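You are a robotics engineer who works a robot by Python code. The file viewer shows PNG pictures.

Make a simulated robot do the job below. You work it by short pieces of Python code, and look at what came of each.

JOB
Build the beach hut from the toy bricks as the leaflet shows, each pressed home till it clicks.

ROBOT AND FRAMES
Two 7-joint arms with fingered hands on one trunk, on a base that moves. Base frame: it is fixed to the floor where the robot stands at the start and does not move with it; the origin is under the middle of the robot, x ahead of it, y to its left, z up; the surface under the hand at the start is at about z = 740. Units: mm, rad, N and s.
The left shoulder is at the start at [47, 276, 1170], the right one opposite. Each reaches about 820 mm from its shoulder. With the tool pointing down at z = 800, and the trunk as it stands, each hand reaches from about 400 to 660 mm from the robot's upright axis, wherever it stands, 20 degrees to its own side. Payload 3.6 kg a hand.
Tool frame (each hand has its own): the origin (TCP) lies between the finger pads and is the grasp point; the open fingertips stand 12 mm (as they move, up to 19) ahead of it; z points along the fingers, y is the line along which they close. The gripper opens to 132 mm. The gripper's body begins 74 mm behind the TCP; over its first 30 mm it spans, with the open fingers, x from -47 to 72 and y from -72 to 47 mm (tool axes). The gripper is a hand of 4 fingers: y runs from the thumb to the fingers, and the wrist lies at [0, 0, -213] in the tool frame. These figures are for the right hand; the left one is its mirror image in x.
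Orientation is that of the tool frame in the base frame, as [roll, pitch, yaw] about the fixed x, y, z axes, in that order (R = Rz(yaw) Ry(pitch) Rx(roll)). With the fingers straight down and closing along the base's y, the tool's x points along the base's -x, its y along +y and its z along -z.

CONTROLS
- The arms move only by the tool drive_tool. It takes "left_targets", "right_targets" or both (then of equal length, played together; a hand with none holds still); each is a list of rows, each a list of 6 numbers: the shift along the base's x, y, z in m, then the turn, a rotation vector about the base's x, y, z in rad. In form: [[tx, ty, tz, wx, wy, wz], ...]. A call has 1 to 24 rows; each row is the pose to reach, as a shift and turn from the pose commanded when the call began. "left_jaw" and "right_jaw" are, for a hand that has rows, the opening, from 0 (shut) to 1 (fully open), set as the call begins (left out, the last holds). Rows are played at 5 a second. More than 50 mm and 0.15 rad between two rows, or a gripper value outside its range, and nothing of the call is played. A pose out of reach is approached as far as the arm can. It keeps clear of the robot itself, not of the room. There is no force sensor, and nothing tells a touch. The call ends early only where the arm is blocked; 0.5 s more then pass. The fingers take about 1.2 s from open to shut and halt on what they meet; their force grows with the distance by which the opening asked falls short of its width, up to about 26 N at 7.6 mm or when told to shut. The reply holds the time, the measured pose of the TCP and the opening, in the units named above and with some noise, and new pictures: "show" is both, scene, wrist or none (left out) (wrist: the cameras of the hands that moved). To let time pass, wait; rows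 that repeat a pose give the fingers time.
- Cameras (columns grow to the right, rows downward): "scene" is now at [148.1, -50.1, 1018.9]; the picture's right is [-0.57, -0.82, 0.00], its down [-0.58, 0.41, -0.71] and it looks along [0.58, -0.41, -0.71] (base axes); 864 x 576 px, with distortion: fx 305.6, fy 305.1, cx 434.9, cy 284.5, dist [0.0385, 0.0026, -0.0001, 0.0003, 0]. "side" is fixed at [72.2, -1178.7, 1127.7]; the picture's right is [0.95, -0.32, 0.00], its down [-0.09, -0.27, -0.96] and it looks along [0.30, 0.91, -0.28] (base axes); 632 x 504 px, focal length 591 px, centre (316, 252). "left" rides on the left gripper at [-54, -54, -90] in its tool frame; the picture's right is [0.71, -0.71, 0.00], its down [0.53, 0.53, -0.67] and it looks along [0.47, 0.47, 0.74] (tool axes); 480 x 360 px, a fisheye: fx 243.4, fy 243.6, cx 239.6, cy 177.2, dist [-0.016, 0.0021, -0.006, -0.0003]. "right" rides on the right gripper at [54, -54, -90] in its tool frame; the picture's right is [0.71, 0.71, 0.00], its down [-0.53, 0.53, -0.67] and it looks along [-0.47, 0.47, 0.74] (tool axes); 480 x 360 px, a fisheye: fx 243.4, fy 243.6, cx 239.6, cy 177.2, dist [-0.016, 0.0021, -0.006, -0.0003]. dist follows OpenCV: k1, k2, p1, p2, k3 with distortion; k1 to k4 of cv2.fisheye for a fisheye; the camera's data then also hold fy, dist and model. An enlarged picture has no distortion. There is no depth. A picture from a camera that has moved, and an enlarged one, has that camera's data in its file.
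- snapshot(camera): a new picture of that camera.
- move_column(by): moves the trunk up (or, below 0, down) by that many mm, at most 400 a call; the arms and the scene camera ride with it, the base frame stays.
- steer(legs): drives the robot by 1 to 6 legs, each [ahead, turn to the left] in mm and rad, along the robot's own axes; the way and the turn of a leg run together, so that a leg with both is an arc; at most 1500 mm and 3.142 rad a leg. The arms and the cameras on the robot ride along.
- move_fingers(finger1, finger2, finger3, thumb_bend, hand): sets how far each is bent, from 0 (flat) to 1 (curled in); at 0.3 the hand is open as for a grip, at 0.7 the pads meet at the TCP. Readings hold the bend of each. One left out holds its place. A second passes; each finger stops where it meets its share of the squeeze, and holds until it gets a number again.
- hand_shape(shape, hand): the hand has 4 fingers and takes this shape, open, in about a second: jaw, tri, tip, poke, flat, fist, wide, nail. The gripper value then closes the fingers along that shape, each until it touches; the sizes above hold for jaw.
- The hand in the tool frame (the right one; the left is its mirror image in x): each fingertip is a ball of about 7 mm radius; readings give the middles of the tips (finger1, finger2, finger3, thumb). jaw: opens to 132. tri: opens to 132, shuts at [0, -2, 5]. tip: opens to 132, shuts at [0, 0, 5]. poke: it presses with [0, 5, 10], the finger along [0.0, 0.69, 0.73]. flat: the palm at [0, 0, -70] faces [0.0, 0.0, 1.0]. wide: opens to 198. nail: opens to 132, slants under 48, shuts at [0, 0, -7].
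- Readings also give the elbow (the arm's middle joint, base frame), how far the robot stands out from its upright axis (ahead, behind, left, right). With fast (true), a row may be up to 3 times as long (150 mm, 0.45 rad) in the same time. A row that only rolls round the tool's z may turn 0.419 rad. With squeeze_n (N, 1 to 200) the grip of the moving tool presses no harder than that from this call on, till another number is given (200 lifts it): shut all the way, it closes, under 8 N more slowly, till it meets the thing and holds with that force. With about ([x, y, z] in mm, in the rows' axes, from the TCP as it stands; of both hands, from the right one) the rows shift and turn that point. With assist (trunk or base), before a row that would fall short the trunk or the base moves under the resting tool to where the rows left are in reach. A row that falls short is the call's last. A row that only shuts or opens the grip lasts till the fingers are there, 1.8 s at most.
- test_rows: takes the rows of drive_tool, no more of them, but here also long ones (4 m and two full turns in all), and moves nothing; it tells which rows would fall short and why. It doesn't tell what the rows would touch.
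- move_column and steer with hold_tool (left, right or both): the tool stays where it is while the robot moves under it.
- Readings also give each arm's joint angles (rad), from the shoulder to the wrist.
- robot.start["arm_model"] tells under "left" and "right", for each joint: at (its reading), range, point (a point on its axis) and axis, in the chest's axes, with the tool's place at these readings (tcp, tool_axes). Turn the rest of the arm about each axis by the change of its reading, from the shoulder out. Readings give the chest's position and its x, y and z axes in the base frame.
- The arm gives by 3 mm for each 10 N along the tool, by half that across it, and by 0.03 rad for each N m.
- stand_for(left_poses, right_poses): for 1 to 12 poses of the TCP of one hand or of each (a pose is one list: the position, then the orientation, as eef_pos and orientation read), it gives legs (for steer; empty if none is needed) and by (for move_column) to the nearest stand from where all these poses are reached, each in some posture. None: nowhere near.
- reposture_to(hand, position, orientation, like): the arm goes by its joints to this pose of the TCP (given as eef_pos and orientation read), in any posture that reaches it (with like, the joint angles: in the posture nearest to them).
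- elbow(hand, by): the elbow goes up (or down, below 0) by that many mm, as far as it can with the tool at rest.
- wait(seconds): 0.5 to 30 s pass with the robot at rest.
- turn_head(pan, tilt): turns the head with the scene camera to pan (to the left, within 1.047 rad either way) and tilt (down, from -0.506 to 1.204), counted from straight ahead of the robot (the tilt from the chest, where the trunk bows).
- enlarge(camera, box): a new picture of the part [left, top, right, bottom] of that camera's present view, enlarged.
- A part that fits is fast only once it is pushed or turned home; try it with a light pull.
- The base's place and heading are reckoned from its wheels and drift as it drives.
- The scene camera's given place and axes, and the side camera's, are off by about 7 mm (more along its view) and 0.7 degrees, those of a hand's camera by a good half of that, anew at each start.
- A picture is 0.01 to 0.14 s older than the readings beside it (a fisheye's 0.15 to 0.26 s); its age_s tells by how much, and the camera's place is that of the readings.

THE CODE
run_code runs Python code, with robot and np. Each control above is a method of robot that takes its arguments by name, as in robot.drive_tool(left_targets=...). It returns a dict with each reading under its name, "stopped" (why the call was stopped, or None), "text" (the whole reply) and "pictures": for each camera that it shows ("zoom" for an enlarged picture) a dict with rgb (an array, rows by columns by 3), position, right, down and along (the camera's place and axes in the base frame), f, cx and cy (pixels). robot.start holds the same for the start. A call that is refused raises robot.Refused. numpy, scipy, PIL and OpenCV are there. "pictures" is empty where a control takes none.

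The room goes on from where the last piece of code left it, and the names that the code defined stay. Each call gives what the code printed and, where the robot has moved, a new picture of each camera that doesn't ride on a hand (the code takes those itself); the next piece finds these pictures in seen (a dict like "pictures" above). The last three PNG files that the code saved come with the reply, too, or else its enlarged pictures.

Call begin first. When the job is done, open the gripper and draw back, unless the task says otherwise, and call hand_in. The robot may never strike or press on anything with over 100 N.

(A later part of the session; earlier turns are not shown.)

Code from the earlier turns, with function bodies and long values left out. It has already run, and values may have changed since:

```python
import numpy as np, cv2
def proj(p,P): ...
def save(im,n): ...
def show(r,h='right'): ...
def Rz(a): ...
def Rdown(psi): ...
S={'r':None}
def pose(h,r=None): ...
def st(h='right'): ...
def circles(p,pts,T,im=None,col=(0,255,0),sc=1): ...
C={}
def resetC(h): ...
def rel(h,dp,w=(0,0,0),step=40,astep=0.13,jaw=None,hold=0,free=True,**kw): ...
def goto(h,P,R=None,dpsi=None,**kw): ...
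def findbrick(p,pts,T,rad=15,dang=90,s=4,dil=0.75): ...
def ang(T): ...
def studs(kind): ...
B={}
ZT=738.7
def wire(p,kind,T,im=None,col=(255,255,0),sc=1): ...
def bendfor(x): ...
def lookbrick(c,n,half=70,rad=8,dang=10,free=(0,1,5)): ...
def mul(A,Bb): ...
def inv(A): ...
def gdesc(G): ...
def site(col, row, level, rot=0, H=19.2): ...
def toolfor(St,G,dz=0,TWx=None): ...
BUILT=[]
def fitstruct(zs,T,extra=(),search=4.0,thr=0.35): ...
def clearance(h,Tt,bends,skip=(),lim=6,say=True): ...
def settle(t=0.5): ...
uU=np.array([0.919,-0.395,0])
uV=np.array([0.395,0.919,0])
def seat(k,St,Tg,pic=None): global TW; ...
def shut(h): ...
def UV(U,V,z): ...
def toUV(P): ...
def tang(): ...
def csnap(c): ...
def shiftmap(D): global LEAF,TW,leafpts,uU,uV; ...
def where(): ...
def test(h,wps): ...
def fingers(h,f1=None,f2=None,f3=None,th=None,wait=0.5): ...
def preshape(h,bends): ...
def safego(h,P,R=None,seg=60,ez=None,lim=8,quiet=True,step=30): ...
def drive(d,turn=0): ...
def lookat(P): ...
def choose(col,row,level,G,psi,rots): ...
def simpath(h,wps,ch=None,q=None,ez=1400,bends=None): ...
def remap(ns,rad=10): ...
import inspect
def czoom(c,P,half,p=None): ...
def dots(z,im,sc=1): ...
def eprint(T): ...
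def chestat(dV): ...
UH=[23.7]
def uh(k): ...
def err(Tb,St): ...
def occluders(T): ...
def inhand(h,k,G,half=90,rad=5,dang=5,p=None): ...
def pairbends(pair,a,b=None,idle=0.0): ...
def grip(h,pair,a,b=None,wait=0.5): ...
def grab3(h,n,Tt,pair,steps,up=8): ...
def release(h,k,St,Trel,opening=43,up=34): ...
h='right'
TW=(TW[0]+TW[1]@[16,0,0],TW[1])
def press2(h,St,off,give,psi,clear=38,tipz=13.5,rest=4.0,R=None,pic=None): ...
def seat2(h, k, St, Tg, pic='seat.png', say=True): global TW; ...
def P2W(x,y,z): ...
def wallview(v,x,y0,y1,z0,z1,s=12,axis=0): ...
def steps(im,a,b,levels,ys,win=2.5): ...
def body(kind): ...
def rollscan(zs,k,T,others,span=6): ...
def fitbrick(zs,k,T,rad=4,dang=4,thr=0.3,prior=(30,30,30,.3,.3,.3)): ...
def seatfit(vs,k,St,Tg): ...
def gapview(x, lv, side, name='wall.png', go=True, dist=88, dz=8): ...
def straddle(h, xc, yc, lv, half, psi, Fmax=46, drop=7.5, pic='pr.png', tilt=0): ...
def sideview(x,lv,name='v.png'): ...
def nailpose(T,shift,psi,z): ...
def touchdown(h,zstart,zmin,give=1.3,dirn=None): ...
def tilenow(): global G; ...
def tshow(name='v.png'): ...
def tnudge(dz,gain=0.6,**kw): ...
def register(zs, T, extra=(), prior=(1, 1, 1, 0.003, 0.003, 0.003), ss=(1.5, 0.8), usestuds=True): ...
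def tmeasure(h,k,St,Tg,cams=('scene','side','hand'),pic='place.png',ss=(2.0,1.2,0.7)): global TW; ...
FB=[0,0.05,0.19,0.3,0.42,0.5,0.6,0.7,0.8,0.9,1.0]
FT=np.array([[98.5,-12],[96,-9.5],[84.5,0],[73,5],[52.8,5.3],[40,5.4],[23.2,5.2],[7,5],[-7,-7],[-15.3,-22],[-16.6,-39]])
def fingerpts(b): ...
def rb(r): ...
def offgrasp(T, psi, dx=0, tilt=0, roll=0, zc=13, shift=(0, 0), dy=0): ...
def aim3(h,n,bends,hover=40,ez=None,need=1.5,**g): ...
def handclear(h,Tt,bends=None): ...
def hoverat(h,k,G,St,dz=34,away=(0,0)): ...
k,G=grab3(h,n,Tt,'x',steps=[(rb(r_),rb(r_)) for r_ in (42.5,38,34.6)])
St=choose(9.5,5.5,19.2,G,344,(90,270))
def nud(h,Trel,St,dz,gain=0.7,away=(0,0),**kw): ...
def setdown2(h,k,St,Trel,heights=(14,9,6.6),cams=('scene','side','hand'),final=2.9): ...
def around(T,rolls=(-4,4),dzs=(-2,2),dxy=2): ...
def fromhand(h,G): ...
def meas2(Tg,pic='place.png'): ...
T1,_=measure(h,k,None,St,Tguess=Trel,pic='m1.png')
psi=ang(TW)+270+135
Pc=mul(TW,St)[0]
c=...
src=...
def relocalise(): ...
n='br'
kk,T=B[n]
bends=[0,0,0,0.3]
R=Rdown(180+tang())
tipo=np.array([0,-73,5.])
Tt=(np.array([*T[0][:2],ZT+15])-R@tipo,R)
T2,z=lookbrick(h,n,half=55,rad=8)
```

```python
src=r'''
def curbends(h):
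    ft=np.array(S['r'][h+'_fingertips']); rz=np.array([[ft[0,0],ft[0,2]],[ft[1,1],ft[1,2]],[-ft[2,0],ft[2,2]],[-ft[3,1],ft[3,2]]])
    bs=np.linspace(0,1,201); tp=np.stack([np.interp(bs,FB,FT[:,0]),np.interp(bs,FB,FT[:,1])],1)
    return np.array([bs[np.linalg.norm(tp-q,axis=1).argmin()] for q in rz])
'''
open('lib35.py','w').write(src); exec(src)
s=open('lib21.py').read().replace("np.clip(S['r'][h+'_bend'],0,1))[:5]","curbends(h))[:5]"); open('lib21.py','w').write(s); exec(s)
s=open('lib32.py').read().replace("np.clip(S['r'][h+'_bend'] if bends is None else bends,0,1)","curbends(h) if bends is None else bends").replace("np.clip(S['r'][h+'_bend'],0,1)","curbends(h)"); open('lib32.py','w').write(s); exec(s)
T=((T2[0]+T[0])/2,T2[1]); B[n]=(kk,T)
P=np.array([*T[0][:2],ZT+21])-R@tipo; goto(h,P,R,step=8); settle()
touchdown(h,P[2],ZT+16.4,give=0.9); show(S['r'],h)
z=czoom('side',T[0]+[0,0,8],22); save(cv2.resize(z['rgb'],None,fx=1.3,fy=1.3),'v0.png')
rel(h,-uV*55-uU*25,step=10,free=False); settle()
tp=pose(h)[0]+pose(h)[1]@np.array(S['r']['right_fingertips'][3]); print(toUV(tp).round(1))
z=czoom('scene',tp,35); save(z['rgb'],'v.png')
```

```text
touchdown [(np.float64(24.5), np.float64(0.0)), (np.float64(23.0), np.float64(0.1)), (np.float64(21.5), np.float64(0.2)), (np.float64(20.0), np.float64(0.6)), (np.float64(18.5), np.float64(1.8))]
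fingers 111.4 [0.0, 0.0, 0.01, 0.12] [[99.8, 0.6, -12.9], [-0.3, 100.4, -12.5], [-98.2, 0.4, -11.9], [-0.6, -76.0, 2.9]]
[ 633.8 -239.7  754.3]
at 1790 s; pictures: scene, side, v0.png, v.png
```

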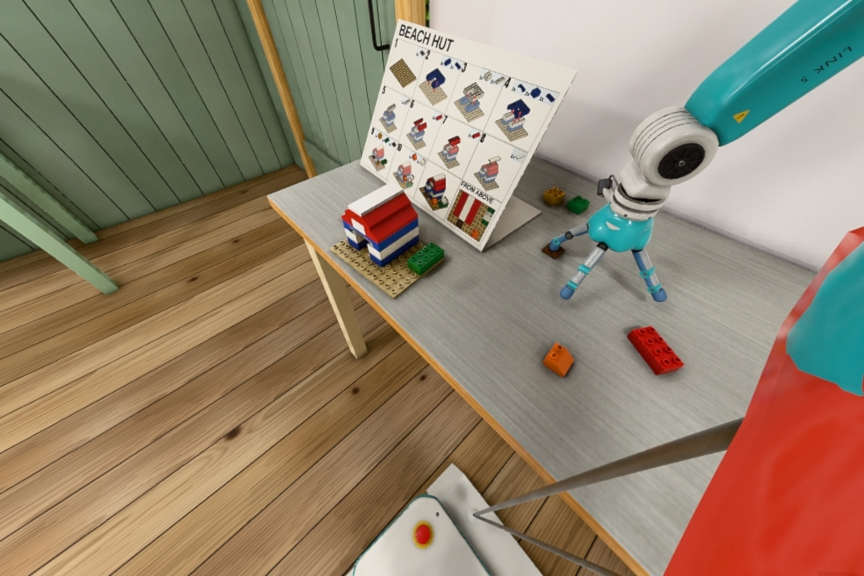

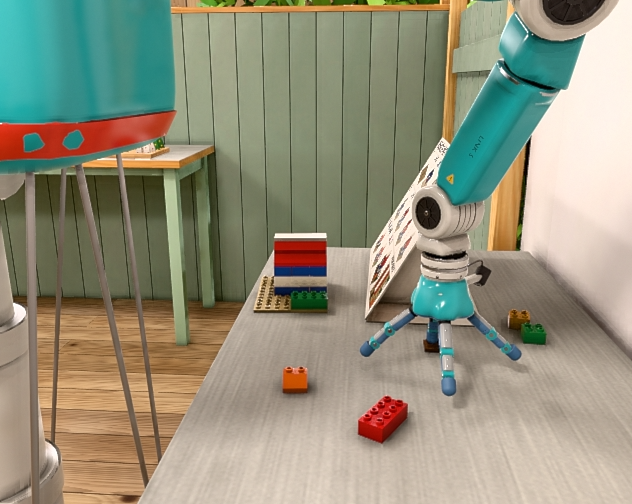

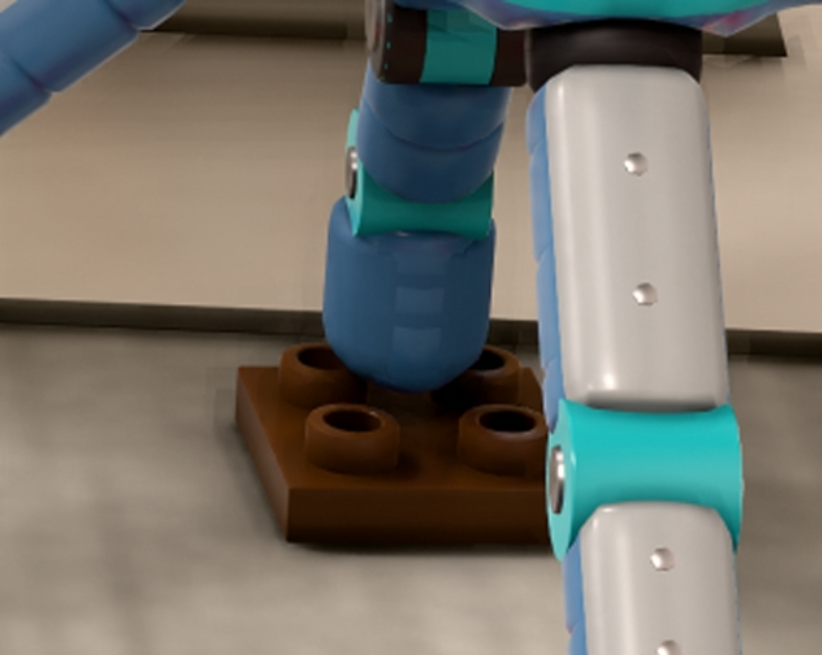

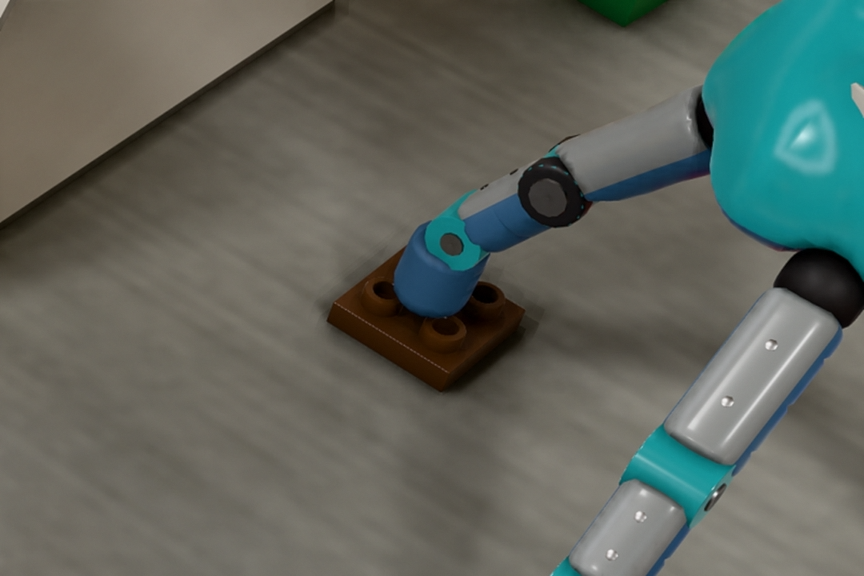

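```python
fingers(h,None,0.9,None,None); show(S['r'],h)
def tipUV(): return toUV(pose(h)[0]+pose(h)[1]@np.array(S['r']['right_fingertips'][3]))
for tgt in ((540,-232),(450,-228),(366,-225)):
    cur=tipUV(); d=UV(*tgt,0)-UV(cur[0],cur[1],0)
    clearance(h,(C[h][0]+d,C[h][1]),curbends(h),skip=[n],lim=15)
    rel(h,d,step=14,free=False); settle(); print(tipUV().round(1),(pose(h)[0]-C[h][0]).round(1),np.round(S['r']['right_joint angles'],2))
tp=UV(*tipUV()); rel(h,[0,0,40],step=8); rel(h,-uV*20); settle()
z=czoom('scene',tp,40); T2,scv=findbrick(z,studs(kk),(np.array([*tp[:2],ZT+10.9]),T[1]),rad=8,dang=45); B[n]=(kk,T2); remap([n]); print(ang(B[n][1])-tang())
save(wire(z,kk,B[n][1]),'v.png')
```

```text
fingers 112.9 [0.0, 0.49, 0.01, 0.34] [[99.8, 0.6, -12.9], [-0.1, 37.2, 12.8], [-98.2, 0.4, -11.9], [-0.4, -78.2, 1.6]]
  clearance {'f2': (4.0, 'table'), 'th': (8.7, 'table')}
[ 540.3 -229.7  757.8] [-0.4 -0.4  0.5] [ 0.52  1.26 -1.52  1.88 -2.31  0.78  1.02]
  clearance {'th': (9.1, 'table')}
[ 450.6 -229.7  757.5] [-0.9 -1.5  0.7] [ 0.53  1.08 -1.49  1.98 -2.44  1.    1.23]
  clearance {'th': (8.7, 'table')}
[ 366.7 -224.2  756.6] [ 0.3 -0.5 -1.3] [ 0.56  0.85 -1.48  1.96 -2.48  1.18  1.36]
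   br 0.06 0 moved [12.7 -2.1] -7.0 UV [ 388. -227.]
-31.360404699586546
at 1801 s; pictures: scene, side, v.png
```

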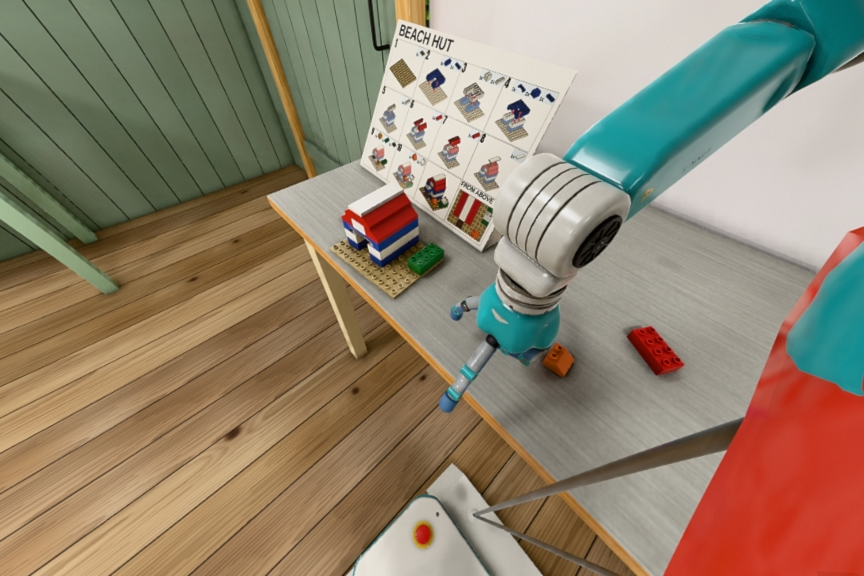

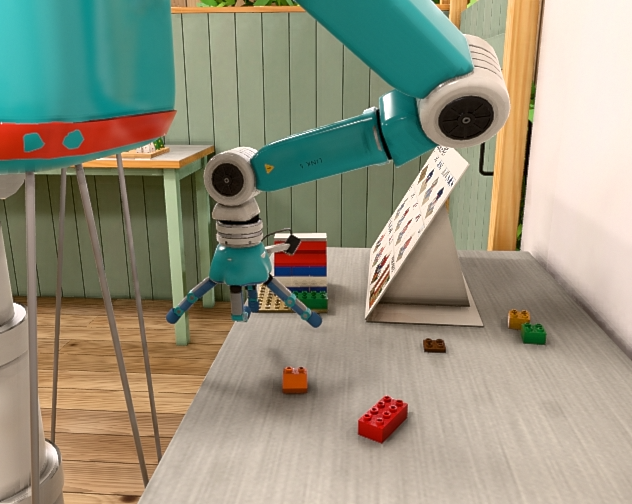

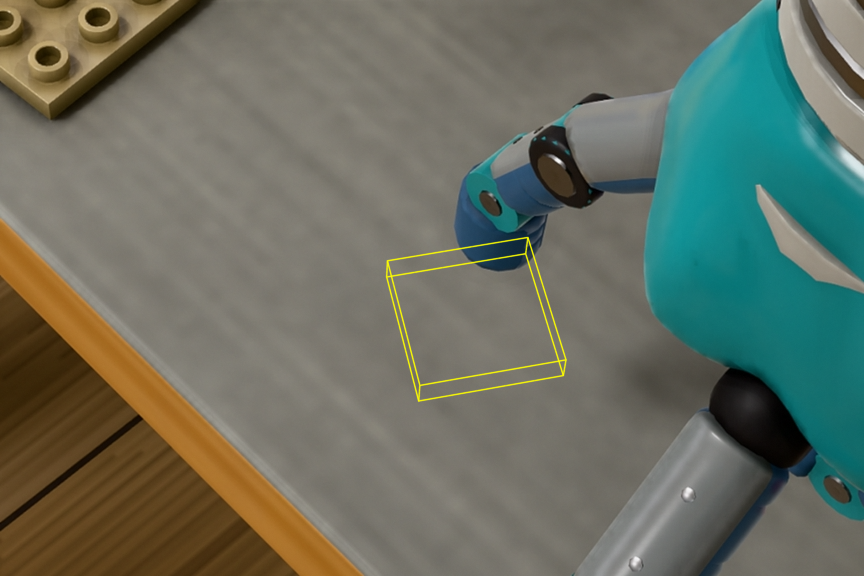

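```python
bends=[0,0.95,0,0.3]; preshape(h,bends); preshape(h,bends); show(S['r'],h)
B[n]=(kk,(UV(633,-241,ZT+10.9),T[1])); remap([n,'or']); T=B[n][1]
Tt=(np.array([*T[0][:2],ZT+15])-R@tipo,R)
safego(h,Tt[0]+[0,0,45],R); safego(h,Tt[0]+[0,0,32]); settle()
T2,z=lookbrick(h,n,half=55,rad=8); T=((T2[0]+T[0])/2,T2[1]); B[n]=(kk,T)
P=np.array([*T[0][:2],ZT+21])-R@np.array(S['r']['right_fingertips'][3])+R@[0,-1.5,0]; goto(h,P,R,step=8); settle()
touchdown(h,P[2],ZT+16.4,give=0.9); show(S['r'],h)
for tgt in ((540,-232),(450,-228),(366,-225)):
    cur=tipUV(); d=UV(*tgt,0)-UV(cur[0],cur[1],0)
    rel(h,d,step=14,free=False); settle(); print(tipUV().round(1),(pose(h)[0]-C[h][0]).round(1))
    tp=UV(*tipUV()); z=czoom('scene',tp,30); px=z['rgb'][188:388,332:532].reshape(-1,3).astype(int); nb=((px[:,0]>px[:,2]+25)&(px[:,0]<130)).sum(); print('  brown px',nb)
    if nb<800: break
rel(h,[0,0,40],step=8); rel(h,-uV*20+[0,0,20]); settle()
z=czoom('side',tp,30); save(z['rgb'],'v.png')
```

```text
fingers 110.2 [0.0, 0.95, 0.0, 0.19] [[99.8, 0.6, -12.9], [0.5, -16.1, -30.5], [-98.2, 0.4, -11.9], [0.3, -71.5, 5.2]]
   br 0.03 0 moved [-6.4 12.4] -12.0 UV [ 623. -232.]
   or 0.64 2 moved [-0. -0.] -0.1 UV [ 444. -371.]
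  at [ 633. -314.  804.] elbow z 1257.9 arm 108 hand (75, 'cam-leaflet') q [ 0.56  1.52 -1.54  1.87 -2.02  0.62  0.68]
  at [ 633. -314.  791.] elbow z 1248.8 arm 105 hand (89, 'cam-leaflet') q [ 0.55  1.48 -1.54  1.83 -2.03  0.61  0.68]
br score 0.69 4 [ 515.  -453.   749.6] [  0.     0.   -21.34] err 0.29
  touchdown [(np.float64(24.7), np.float64(0.8)), (np.float64(23.2), np.float64(-0.4)), (np.float64(21.7), np.float64(0.2)), (np.float64(20.2), np.float64(1.3))]
fingers 110.3 [0.0, 0.95, 0.0, 0.18] [[99.8, 0.6, -12.9], [0.5, -16.1, -30.5], [-98.2, 0.4, -11.9], [0.3, -72.7, 4.4]]
[ 540.7 -229.1  756.3] [1.1 0.2 1.4]
  brown px 10319
[ 447.4 -229.1  754.2] [-0.8  0.7  0.2]
  brown px 11889
[ 367.8 -222.6  754.6] [ 0.1 -0.1 -0.7]
  brown px 11110
at 1831 s; pictures: scene, side, v.png
```

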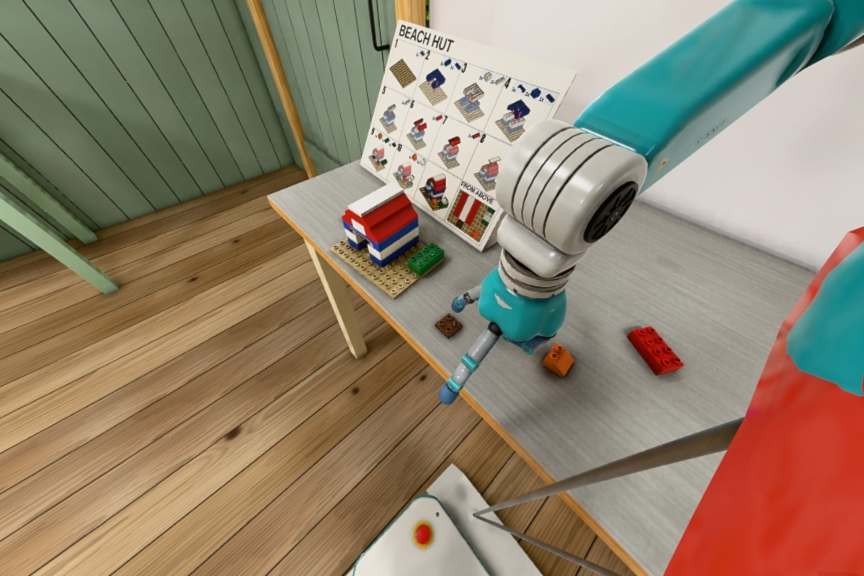

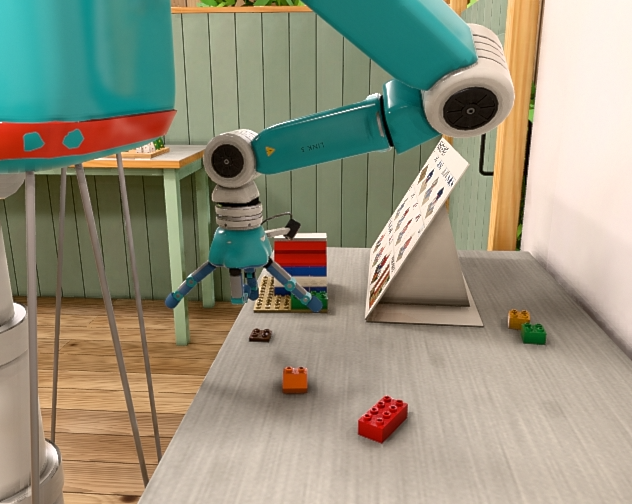

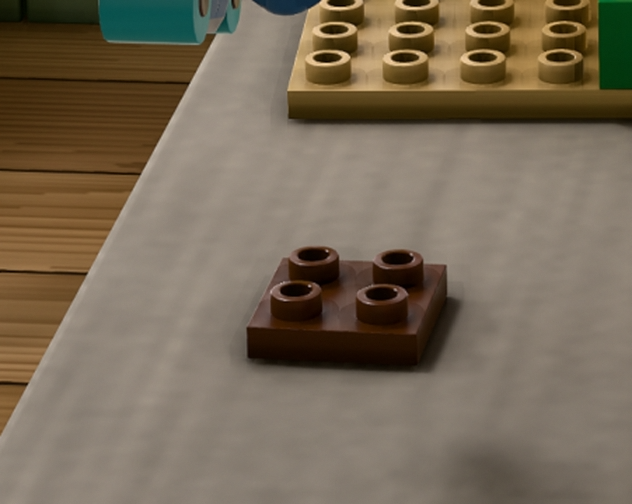

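```python
B[n]=(kk,(np.array([*tp[:2],ZT+10.9]),T[1])); remap([n]); T=B[n][1]; print(ang(T)-tang())
s=inspect.getsource(clearance) if False else open('lib7.py').read()
s=s[s.index('def clearance'):s.index('def settle')].replace("c=[((W[:,2]-ZT-r).min(),'table')","c=[((np.hypot(np.maximum(314-toUV(W)[:,0],0),np.maximum(W[:,2]-ZT,0))-r).min(),'table')")
open('lib36.py','w').write(s); exec(s)
p=csnap('scene'); z=czoom('scene',UV(314,-223,ZT),30,p); im=z['rgb'].copy()
for V in range(-300,-150,10): u=proj(z,UV(314,V,ZT)); cv2.circle(im,(int(u[0]),int(u[1])),2,(0,255,255),-1)
save(wire(z,kk,T,im),'v.png')
UH[0]=uh(kk); bo=rb(22.3+6); bends=[bo,1.0,bo,0.0]
for roll in (-24,-28,-32,-36):
    for sh in (0,-3):
        Tt=offgrasp(T,254,roll=roll,zc=9.8); Tt=(Tt[0]+sh*uU,Tt[1]); G_=mul(inv(Tt),T); St=choose(3.5,0.5,6.4,G_,254,(0,90,180,270))
        print(roll,sh,end=' pick'); clearance(h,Tt,bends,skip=[n],lim=10)
        for dz in (3.7,15): print('     place',dz,end=''); clearance(h,toolfor(St,G_,dz),bends,skip=[n],lim=12)
```

```text
br 0.7 4 moved [ 4.2 -2.2] -0.3 UV [ 373. -223.]
-1.1527928981577382
-24 0 pick  clearance {'f1': (0.6, 'table'), 'f3': (0.6, 'table')}
     place 3.7  clearance {'f1': (1.2, 'plate'), 'f2': (-2.0, 'built10'), 'f3': (1.2, 'plate')}
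     place 15  clearance {'f1': (8.1, 'built4'), 'f2': (-2.0, 'built10'), 'f3': (8.1, 'built5')}
-24 -3 pick  clearance {'f1': (0.6, 'table'), 'f3': (0.6, 'table')}
     place 3.7  clearance {'f1': (0.7, 'plate'), 'f2': (1.0, 'built10'), 'f3': (0.8, 'plate')}
     place 15  clearance {'f1': (11.1, 'built4'), 'f2': (1.0, 'built10'), 'f3': (11.1, 'built5')}
-28 0 pick  clearance {'f1': (0.6, 'table'), 'f3': (0.6, 'table')}
     place 3.7  clearance {'f1': (1.2, 'plate'), 'f2': (1.3, 'built10'), 'f3': (1.2, 'plate')}
     place 15  clearance {'f1': (8.0, 'built4'), 'f2': (1.3, 'built10'), 'f3': (8.0, 'built5')}
-28 -3 pick  clearance {'f1': (0.6, 'table'), 'f3': (0.6, 'table')}
     place 3.7  clearance {'f1': (0.8, 'plate'), 'f2': (4.3, 'built10'), 'f3': (0.9, 'plate')}
     place 15  clearance {'f1': (11.0, 'built4'), 'f2': (4.3, 'built10'), 'f3': (11.0, 'built5')}
-32 0 pick  clearance {'f1': (0.7, 'table'), 'f3': (0.7, 'table')}
     place 3.7  clearance {'f1': (1.2, 'plate'), 'f2': (4.6, 'built10'), 'f3': (1.2, 'plate')}
     place 15  clearance {'f1': (7.8, 'built4'), 'f2': (4.6, 'built10'), 'f3': (7.8, 'built5')}
-32 -3 pick  clearance {'f1': (0.7, 'table'), 'f3': (0.7, 'table')}
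     place 3.7  clearance {'f1': (0.9, 'plate'), 'f2': (7.6, 'built10'), 'f3': (1.0, 'plate')}
     place 15  clearance {'f1': (10.8, 'built4'), 'f2': (7.6, 'built10'), 'f3': (10.8, 'built5')}
-36 0 pick  clearance {'f1': (0.8, 'table'), 'f3': (0.8, 'table')}
     place 3.7  clearance {'f1': (1.2, 'plate'), 'f2': (7.9, 'built10'), 'f3': (1.2, 'plate')}
     place 15  clearance {'f1': (7.7, 'built4'), 'f2': (7.9, 'built10'), 'f3': (7.7, 'built5')}
-36 -3 pick  clearance {'f1': (0.8, 'table'), 'f3': (0.8, 'table')}
     place 3.7  clearance {'f1': (1.1, 'plate'), 'f2': (10.9, 'built10'), 'f3': (1.1, 'plate')}
     place 15  clearance {'f1': (10.7, 'built4'), 'f2': (10.9, 'built10'), 'f3': (10.7, 'built5')}
at 1831 s; pictures: v.png
```

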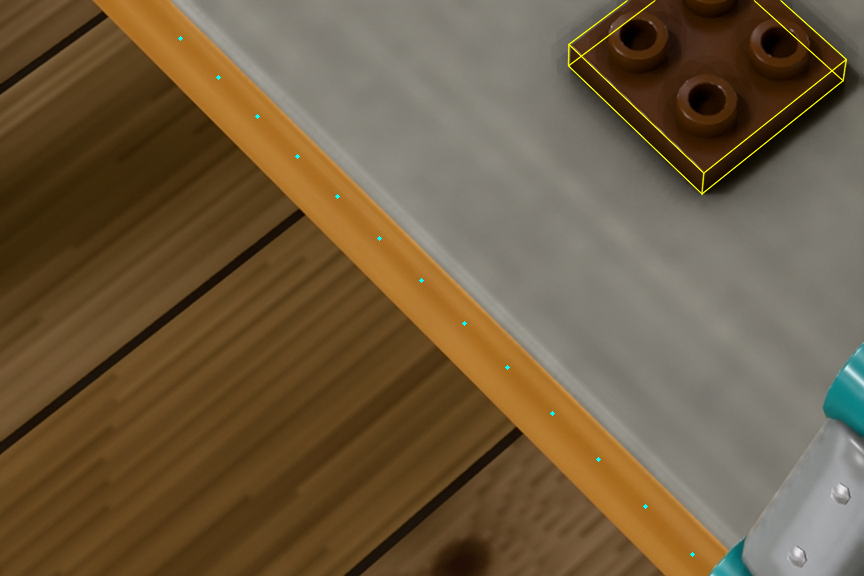

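```python
import inspect
import glob, os, re
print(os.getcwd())
fs=sorted(glob.glob('lib*.py'), key=lambda s:int(re.findall(r'\d+',s)[0]) if re.findall(r'\d+',s) else 0)
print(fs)
def src(name):
    out=None
    for f in fs:
        t=open(f).read()
        m=list(re.finditer(r'^def %s\(.*?(?=^\S)'%name, t+'\nEND', re.S|re.M))
        if m: out=(f,m[-1].group(0))
    return out
for nme in ['offgrasp','aim3','grab3','grip','pairbends','preshape','fingers','rb','touchdown']:
    s=src(nme); print(s[0] if s else None); print(s[1] if s else '')
```

```text
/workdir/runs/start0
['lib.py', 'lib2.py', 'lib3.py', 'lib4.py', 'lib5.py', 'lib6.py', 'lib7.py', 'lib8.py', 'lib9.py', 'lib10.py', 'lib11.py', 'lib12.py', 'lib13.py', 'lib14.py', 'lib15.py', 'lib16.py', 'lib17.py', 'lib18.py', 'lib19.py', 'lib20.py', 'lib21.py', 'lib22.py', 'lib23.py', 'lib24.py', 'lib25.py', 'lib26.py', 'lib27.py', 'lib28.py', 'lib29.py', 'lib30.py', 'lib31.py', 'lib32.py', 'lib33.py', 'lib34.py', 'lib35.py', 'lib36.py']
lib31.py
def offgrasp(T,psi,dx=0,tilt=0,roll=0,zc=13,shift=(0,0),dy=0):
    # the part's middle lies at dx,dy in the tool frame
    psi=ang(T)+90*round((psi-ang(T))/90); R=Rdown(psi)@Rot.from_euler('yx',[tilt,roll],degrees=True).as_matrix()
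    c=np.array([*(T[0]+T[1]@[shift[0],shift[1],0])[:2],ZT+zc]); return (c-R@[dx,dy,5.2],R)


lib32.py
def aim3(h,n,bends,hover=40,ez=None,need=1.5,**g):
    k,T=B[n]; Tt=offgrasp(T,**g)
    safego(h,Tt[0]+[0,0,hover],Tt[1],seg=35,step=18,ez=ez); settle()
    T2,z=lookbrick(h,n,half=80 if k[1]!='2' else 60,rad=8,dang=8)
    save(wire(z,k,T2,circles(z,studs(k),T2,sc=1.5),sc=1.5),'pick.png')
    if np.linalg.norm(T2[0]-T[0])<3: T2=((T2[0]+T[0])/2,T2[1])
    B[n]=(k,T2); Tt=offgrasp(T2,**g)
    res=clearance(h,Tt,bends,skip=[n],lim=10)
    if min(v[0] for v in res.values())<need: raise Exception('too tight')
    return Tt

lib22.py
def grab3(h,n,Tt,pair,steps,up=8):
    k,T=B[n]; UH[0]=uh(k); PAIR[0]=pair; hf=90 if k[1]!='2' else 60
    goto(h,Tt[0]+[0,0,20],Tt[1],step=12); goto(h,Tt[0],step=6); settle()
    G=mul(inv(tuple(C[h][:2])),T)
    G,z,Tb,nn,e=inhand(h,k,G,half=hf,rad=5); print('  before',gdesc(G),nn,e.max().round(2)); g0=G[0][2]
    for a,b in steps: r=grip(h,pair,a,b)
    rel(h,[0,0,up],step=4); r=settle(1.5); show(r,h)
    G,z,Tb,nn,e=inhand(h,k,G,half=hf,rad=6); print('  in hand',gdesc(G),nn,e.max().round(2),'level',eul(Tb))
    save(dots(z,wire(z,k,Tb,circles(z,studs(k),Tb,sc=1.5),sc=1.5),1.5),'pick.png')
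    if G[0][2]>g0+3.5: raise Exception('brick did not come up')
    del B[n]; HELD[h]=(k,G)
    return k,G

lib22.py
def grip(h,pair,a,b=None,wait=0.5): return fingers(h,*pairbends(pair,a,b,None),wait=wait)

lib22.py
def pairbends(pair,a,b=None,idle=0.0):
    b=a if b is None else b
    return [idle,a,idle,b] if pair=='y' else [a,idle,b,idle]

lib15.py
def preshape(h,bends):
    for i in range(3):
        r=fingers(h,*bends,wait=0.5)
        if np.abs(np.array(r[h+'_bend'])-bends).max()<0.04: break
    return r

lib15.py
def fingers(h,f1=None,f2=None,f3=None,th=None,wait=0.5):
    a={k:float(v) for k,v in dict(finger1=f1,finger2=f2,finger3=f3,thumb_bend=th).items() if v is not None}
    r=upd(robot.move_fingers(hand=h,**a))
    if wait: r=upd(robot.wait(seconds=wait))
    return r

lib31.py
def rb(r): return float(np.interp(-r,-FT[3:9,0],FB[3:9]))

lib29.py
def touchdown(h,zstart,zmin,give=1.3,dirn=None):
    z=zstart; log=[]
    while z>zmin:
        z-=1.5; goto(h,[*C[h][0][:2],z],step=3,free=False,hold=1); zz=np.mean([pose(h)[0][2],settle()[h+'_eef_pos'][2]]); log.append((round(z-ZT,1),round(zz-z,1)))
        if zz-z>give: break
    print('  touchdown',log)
at 1831 s; pictures: none, as the robot has not moved
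```

```python
for nme in ['choose','toolfor','hoverat','measure','nudge','nud','setdown','release','press2','shut']:
    s=src(nme); print(s[0] if s else None); print(s[1] if s else '')
```

```text
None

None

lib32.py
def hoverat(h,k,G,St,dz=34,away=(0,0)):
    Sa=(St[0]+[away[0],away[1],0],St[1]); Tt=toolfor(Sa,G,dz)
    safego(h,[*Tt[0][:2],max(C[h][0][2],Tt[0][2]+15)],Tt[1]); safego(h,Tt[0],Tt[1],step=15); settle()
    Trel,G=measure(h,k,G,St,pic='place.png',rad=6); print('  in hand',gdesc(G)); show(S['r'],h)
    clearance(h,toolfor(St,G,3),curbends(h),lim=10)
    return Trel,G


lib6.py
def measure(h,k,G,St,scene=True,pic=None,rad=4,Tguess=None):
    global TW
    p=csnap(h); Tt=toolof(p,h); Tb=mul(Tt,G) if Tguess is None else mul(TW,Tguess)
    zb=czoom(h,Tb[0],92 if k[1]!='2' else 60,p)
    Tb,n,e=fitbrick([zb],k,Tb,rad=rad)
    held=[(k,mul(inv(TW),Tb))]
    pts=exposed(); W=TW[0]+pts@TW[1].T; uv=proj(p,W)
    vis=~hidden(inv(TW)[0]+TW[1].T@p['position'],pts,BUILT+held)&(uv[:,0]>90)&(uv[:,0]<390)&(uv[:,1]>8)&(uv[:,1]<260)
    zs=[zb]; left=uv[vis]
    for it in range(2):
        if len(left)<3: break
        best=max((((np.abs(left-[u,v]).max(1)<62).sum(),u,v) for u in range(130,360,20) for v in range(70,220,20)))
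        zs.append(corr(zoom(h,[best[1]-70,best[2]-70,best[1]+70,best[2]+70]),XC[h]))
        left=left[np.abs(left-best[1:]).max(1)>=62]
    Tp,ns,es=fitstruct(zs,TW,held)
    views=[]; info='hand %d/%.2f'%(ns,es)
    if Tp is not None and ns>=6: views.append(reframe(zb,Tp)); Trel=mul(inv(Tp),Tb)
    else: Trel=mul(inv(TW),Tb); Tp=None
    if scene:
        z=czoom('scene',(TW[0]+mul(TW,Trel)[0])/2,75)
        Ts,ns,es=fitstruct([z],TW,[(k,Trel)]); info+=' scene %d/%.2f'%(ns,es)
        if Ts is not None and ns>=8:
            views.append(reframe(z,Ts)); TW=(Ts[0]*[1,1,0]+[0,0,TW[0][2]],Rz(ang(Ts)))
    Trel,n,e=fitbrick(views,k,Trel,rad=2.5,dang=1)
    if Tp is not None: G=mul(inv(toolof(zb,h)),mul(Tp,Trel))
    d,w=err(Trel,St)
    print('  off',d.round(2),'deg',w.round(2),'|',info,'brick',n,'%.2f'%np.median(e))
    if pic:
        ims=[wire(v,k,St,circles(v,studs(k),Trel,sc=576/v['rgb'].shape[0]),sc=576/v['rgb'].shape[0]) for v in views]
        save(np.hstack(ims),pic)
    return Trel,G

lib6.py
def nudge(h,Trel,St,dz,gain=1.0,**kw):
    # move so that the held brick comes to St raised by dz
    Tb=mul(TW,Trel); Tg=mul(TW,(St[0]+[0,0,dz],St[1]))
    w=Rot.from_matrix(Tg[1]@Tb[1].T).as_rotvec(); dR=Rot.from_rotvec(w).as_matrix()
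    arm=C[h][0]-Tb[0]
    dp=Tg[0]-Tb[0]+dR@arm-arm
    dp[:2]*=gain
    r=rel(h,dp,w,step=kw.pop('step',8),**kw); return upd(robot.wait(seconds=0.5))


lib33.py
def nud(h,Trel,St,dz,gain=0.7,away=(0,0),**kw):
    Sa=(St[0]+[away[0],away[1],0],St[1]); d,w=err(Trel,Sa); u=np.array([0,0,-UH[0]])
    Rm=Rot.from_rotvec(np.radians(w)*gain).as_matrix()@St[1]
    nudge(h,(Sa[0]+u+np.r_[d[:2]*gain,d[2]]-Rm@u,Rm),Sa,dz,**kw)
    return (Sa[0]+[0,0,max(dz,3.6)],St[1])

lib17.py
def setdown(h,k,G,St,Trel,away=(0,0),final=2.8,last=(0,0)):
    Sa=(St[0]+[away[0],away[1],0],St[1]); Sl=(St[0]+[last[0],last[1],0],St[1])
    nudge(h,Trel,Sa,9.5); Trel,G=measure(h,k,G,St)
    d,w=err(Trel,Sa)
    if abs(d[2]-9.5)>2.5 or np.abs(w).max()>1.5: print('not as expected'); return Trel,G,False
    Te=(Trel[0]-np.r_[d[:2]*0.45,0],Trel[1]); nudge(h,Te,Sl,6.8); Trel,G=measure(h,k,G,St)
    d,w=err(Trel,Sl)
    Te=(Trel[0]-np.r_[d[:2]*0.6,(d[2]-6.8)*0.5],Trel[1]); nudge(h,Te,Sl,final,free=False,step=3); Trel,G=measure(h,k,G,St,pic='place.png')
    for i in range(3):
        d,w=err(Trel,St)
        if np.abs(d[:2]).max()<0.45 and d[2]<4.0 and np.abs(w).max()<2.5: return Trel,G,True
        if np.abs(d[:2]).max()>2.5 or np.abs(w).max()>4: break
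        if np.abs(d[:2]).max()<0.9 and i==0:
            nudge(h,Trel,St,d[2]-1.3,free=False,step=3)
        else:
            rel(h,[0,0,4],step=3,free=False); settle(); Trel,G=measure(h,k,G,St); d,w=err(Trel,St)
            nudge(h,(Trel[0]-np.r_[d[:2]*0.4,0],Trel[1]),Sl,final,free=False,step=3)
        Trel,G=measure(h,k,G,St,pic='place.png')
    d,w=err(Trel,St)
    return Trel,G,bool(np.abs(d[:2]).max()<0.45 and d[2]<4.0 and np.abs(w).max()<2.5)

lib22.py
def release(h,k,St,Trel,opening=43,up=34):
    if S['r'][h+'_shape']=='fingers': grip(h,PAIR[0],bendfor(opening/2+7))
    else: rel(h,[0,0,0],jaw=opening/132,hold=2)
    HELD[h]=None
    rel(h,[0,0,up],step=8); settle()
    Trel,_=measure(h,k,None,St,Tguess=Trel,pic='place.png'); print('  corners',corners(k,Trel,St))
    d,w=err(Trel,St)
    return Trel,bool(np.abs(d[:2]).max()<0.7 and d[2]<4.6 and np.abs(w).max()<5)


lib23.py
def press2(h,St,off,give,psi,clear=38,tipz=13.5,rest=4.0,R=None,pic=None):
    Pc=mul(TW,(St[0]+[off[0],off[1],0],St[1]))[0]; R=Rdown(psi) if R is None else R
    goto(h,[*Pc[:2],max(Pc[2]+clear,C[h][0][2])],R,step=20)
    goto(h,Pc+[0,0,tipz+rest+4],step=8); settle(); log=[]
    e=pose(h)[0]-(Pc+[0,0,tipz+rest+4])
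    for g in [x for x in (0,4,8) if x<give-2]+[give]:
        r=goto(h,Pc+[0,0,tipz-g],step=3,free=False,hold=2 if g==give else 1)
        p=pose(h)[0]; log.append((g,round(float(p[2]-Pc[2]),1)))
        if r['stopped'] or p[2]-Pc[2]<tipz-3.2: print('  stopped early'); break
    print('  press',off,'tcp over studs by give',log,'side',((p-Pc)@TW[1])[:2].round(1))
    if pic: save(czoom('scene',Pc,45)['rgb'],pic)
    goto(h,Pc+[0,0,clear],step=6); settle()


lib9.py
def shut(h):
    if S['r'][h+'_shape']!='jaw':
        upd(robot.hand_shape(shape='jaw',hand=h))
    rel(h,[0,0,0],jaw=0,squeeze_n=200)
at 1831 s; pictures: none, as the robot has not moved
```

```python
for nme in ['goto','safego','clearance','inhand','lookbrick','gdesc','uh','site','czoom','relocalise','sideview','gapview']:
    s=src(nme); print(s[0] if s else None); print(s[1] if s else '')
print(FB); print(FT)
```

```text
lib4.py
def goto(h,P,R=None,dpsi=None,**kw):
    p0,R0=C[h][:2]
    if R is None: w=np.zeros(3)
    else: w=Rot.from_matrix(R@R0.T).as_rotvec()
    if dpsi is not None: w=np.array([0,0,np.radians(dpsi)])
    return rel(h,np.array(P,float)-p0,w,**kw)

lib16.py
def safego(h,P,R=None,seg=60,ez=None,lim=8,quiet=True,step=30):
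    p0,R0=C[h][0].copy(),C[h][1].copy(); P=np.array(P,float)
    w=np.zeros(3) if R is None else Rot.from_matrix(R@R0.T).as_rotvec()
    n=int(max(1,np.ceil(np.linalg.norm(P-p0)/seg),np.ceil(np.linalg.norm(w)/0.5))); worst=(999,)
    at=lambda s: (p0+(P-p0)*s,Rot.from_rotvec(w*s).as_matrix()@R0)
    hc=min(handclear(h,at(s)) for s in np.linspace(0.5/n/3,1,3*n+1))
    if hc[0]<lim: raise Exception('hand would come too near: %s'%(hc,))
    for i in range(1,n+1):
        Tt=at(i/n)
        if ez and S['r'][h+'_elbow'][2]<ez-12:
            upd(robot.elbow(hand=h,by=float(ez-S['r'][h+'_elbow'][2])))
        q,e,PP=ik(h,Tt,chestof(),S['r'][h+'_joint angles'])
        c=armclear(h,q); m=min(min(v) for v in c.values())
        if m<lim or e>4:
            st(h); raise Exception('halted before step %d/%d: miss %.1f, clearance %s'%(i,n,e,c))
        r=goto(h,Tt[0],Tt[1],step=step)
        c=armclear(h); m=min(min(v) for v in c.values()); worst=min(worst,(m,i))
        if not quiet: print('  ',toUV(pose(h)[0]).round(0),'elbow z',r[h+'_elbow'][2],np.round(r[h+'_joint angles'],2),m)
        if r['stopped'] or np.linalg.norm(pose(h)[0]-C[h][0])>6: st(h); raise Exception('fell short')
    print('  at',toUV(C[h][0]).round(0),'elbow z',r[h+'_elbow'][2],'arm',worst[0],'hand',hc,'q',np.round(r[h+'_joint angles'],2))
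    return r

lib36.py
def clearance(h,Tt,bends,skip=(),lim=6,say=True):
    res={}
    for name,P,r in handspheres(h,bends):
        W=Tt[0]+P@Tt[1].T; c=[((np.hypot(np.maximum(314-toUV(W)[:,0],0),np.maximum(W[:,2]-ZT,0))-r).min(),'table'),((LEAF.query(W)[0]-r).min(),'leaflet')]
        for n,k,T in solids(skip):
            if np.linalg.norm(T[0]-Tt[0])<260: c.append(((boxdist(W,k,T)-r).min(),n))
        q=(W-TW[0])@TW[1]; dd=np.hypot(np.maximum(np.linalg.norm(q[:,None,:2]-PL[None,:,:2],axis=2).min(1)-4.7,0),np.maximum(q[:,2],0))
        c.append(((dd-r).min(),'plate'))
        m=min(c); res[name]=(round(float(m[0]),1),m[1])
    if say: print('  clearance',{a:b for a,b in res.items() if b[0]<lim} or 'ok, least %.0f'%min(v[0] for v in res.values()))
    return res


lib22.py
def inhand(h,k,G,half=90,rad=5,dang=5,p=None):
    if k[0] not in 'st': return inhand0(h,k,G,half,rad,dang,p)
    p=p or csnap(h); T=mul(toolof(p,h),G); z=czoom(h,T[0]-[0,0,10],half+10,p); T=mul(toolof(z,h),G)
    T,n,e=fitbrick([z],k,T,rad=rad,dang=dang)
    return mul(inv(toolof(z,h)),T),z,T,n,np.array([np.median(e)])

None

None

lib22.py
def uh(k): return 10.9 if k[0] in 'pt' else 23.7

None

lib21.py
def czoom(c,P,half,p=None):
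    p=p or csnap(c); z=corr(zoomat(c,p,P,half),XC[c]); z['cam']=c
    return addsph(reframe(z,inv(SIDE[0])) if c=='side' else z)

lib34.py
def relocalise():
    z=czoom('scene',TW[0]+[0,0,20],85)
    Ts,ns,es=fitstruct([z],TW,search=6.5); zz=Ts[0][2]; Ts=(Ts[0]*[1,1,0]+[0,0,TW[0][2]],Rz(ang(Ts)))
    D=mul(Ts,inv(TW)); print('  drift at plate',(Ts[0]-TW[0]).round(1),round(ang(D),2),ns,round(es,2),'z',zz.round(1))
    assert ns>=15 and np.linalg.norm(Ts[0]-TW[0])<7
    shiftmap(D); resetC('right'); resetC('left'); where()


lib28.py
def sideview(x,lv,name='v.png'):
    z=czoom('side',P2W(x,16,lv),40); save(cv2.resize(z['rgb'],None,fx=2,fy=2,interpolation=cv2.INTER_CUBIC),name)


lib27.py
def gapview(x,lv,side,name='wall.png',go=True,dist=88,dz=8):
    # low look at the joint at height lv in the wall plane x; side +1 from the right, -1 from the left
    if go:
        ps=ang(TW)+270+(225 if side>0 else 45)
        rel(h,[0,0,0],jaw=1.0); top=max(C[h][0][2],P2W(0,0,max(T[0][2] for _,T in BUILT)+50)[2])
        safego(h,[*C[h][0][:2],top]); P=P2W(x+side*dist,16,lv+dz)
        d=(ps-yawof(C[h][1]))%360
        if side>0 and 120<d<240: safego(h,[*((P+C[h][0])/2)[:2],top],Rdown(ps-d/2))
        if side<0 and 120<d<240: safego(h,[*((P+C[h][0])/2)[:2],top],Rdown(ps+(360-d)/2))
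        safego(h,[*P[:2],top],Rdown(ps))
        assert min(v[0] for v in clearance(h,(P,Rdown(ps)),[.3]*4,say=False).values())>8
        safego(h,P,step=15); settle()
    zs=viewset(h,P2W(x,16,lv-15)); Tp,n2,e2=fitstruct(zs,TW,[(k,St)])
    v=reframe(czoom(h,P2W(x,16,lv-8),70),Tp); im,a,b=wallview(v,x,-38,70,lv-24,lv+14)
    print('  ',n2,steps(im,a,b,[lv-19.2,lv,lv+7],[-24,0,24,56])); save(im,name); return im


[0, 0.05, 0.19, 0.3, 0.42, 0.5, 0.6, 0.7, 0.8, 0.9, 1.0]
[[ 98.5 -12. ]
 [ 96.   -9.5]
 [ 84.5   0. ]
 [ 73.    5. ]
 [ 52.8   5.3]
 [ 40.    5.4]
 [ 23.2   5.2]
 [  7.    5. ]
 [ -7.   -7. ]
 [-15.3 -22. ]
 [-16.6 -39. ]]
at 1831 s; pictures: none, as the robot has not moved
```

```python
st('right')
p=csnap('scene'); save(p['rgb'],'a.png')
p=csnap('right'); save(cv2.resize(p['rgb'],None,fx=2,fy=2),'b.png')
for nme in ['handspheres','solids','fitbrick']:
    s=src(nme); print(s[0] if s else None); print(s[1] if s else '')
print(B['br'], toUV(B['br'][1][0]), ZT, TW)
```

```text
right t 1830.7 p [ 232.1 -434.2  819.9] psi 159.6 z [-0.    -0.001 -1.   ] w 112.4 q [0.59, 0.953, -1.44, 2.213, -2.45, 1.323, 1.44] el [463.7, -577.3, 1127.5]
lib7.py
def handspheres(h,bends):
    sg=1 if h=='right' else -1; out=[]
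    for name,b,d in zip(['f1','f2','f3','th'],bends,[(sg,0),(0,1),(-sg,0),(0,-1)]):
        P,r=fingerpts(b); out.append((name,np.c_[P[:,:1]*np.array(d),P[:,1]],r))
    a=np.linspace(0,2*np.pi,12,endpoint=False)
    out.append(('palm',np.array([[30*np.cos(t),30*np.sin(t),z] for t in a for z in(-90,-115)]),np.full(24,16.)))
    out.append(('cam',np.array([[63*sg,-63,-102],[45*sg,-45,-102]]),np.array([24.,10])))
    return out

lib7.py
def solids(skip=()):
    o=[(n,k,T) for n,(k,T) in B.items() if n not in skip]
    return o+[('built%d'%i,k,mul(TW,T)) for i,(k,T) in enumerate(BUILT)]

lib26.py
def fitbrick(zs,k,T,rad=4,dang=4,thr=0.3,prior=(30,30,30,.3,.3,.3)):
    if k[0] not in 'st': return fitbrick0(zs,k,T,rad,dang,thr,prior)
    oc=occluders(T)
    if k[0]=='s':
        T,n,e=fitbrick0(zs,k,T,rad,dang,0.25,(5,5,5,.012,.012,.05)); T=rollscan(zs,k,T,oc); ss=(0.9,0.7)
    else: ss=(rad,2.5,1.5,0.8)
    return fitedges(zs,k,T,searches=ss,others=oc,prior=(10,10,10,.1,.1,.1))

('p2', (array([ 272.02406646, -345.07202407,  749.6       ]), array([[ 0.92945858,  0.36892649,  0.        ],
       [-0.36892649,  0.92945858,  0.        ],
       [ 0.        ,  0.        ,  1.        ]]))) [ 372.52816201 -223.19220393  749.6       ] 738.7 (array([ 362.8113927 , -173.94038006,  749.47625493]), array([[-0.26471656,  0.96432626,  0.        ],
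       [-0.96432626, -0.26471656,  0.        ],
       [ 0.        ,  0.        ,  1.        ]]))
at 1831 s; pictures: a.png, b.png
```

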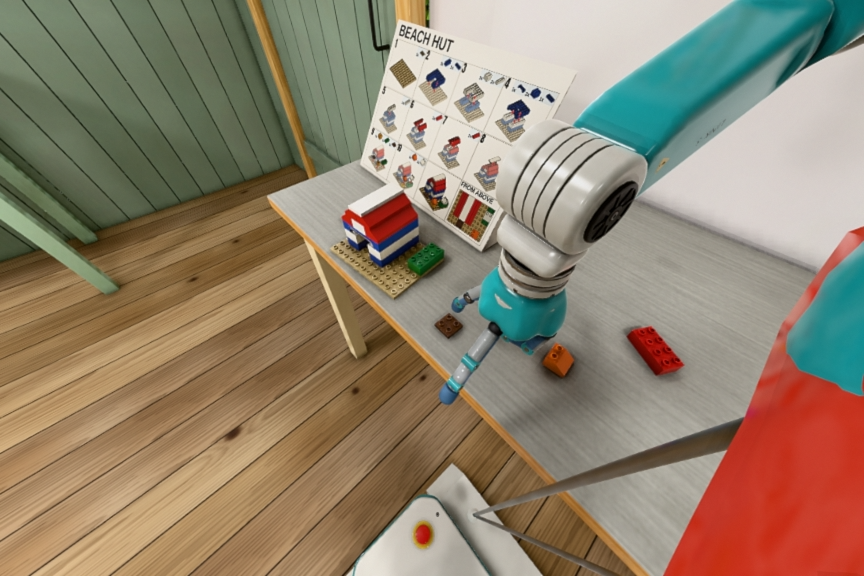

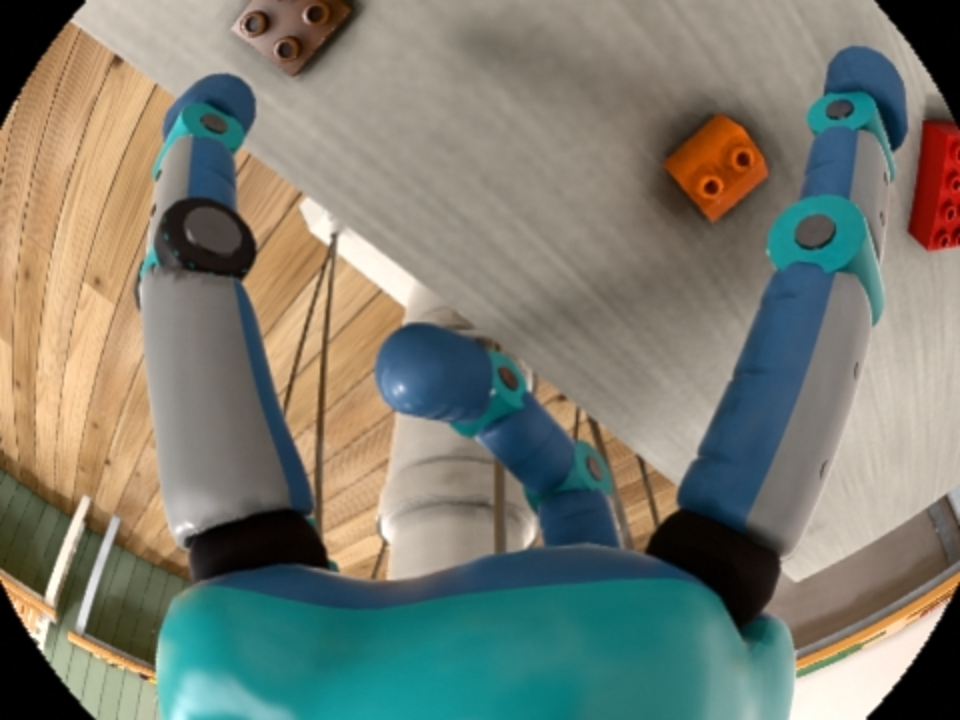

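```python
h='right'; n='br'; kk='p2'; T=B['br'][1]
St=site(3.5,0.5,6.4); print(St)
bends=[rb(28.3),1.0,rb(28.3),0.0]
uU=np.r_[np.cos(np.radians(tang())),np.sin(np.radians(tang())),0]
for roll in (-30,-33,-36):
    Tt=offgrasp(T,254,roll=roll,zc=9.8); Tt=(Tt[0]-3*uU,Tt[1])
    print(roll,toUV(Tt[0]).round(1),'z dir',Tt[1][:,2]@uU)
    clearance(h,Tt,bends,skip=[n],lim=15)
    G=mul(inv(Tt),T)
    for rot in (0,90,180,270):
        Sx=site(3.5,0.5,6.4,rot); Tp=toolfor(Sx,G,3.6)
        if Tp[1][:,2]@uU>0.3:
            print('  rot',rot); clearance(h,Tp,[rb(23),1.0,rb(23),0.0],lim=15)
print(src('simpath')[1]); print(src('fingerpts')[1])
```

```text
(array([-24. , -48. ,   6.4]), array([[1., 0., 0.],
       [0., 1., 0.],
       [0., 0., 1.]]))
-30 [ 366.9 -223.1  753. ] z dir 0.4998987994954668
  clearance {'f1': (0.7, 'table'), 'f3': (0.7, 'table')}
  rot 90
  clearance {'f1': (-0.1, 'plate'), 'f2': (5.9, 'built10'), 'f3': (-0.1, 'plate')}
-33 [ 366.7 -223.1  752.9] z dir 0.5445287995247631
  clearance {'f1': (0.7, 'table'), 'f3': (0.7, 'table')}
  rot 90
  clearance {'f1': (-0.0, 'plate'), 'f2': (8.4, 'built10'), 'f3': (-0.0, 'plate')}
-36 [ 366.5 -223.1  752.7] z dir 0.5876662839642948
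  clearance {'f1': (0.8, 'table'), 'f3': (0.8, 'table')}
  rot 90
  clearance {'f1': (0.1, 'plate'), 'f2': (10.9, 'built10'), 'f3': (0.1, 'plate')}
Traceback (most recent call last):
  File "code187", line 14, in <module>
    print(src('simpath')[1]); print(src('fingerpts')[1])
          ~~~~~~~~~~~~~~^^^
TypeError: 'NoneType' object is not subscriptable
at 1831 s; pictures: none, as the robot has not moved
```

```python
def src(name):
    out=None
    for f in fs:
        t=open(f).read()
        m=list(re.finditer(r'^def %s\(.*?(?=^\S)'%name, t+'\nEND', re.S|re.M))
        if m: out=(f,m[-1].group(0))
    return out
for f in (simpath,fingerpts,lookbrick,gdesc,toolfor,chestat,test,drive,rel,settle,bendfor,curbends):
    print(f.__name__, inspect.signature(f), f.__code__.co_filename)
s=src('fingerpts'); print(s)
print(fingerpts(rb(23)))
print(src('rel')[1])
```

```text
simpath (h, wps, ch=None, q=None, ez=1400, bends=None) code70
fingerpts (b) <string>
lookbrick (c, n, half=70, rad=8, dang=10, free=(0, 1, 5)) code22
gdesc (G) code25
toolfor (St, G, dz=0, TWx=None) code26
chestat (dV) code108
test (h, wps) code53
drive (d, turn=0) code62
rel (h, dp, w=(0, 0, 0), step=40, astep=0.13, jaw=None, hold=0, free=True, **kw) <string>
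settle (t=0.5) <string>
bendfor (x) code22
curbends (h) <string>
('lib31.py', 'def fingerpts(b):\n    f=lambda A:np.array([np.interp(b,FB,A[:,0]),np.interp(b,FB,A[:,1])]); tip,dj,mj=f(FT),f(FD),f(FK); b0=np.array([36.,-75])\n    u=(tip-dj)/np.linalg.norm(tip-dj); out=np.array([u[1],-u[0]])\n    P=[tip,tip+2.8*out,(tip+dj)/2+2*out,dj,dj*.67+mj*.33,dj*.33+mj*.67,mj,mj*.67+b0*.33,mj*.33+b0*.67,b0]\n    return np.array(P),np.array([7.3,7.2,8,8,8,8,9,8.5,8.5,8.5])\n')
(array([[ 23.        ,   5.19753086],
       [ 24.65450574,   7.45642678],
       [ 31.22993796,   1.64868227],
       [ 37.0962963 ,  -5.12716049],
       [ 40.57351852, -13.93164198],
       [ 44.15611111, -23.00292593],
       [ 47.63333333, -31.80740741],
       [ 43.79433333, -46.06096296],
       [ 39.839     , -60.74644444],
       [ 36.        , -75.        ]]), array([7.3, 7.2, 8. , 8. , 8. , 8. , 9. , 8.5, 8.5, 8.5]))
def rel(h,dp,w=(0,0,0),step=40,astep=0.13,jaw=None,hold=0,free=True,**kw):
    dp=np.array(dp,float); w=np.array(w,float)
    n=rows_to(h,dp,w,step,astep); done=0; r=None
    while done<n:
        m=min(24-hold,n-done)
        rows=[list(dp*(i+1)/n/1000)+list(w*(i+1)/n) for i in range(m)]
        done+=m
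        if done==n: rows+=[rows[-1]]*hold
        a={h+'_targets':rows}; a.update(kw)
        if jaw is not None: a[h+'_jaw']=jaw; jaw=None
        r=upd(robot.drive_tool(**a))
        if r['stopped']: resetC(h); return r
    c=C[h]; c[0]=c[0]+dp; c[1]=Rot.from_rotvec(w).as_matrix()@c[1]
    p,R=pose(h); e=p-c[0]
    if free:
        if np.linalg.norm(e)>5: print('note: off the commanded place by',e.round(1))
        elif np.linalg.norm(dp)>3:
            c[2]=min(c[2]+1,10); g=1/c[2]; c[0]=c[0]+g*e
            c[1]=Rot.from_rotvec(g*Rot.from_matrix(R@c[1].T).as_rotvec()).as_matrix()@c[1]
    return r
at 1831 s; pictures: none, as the robot has not moved
```

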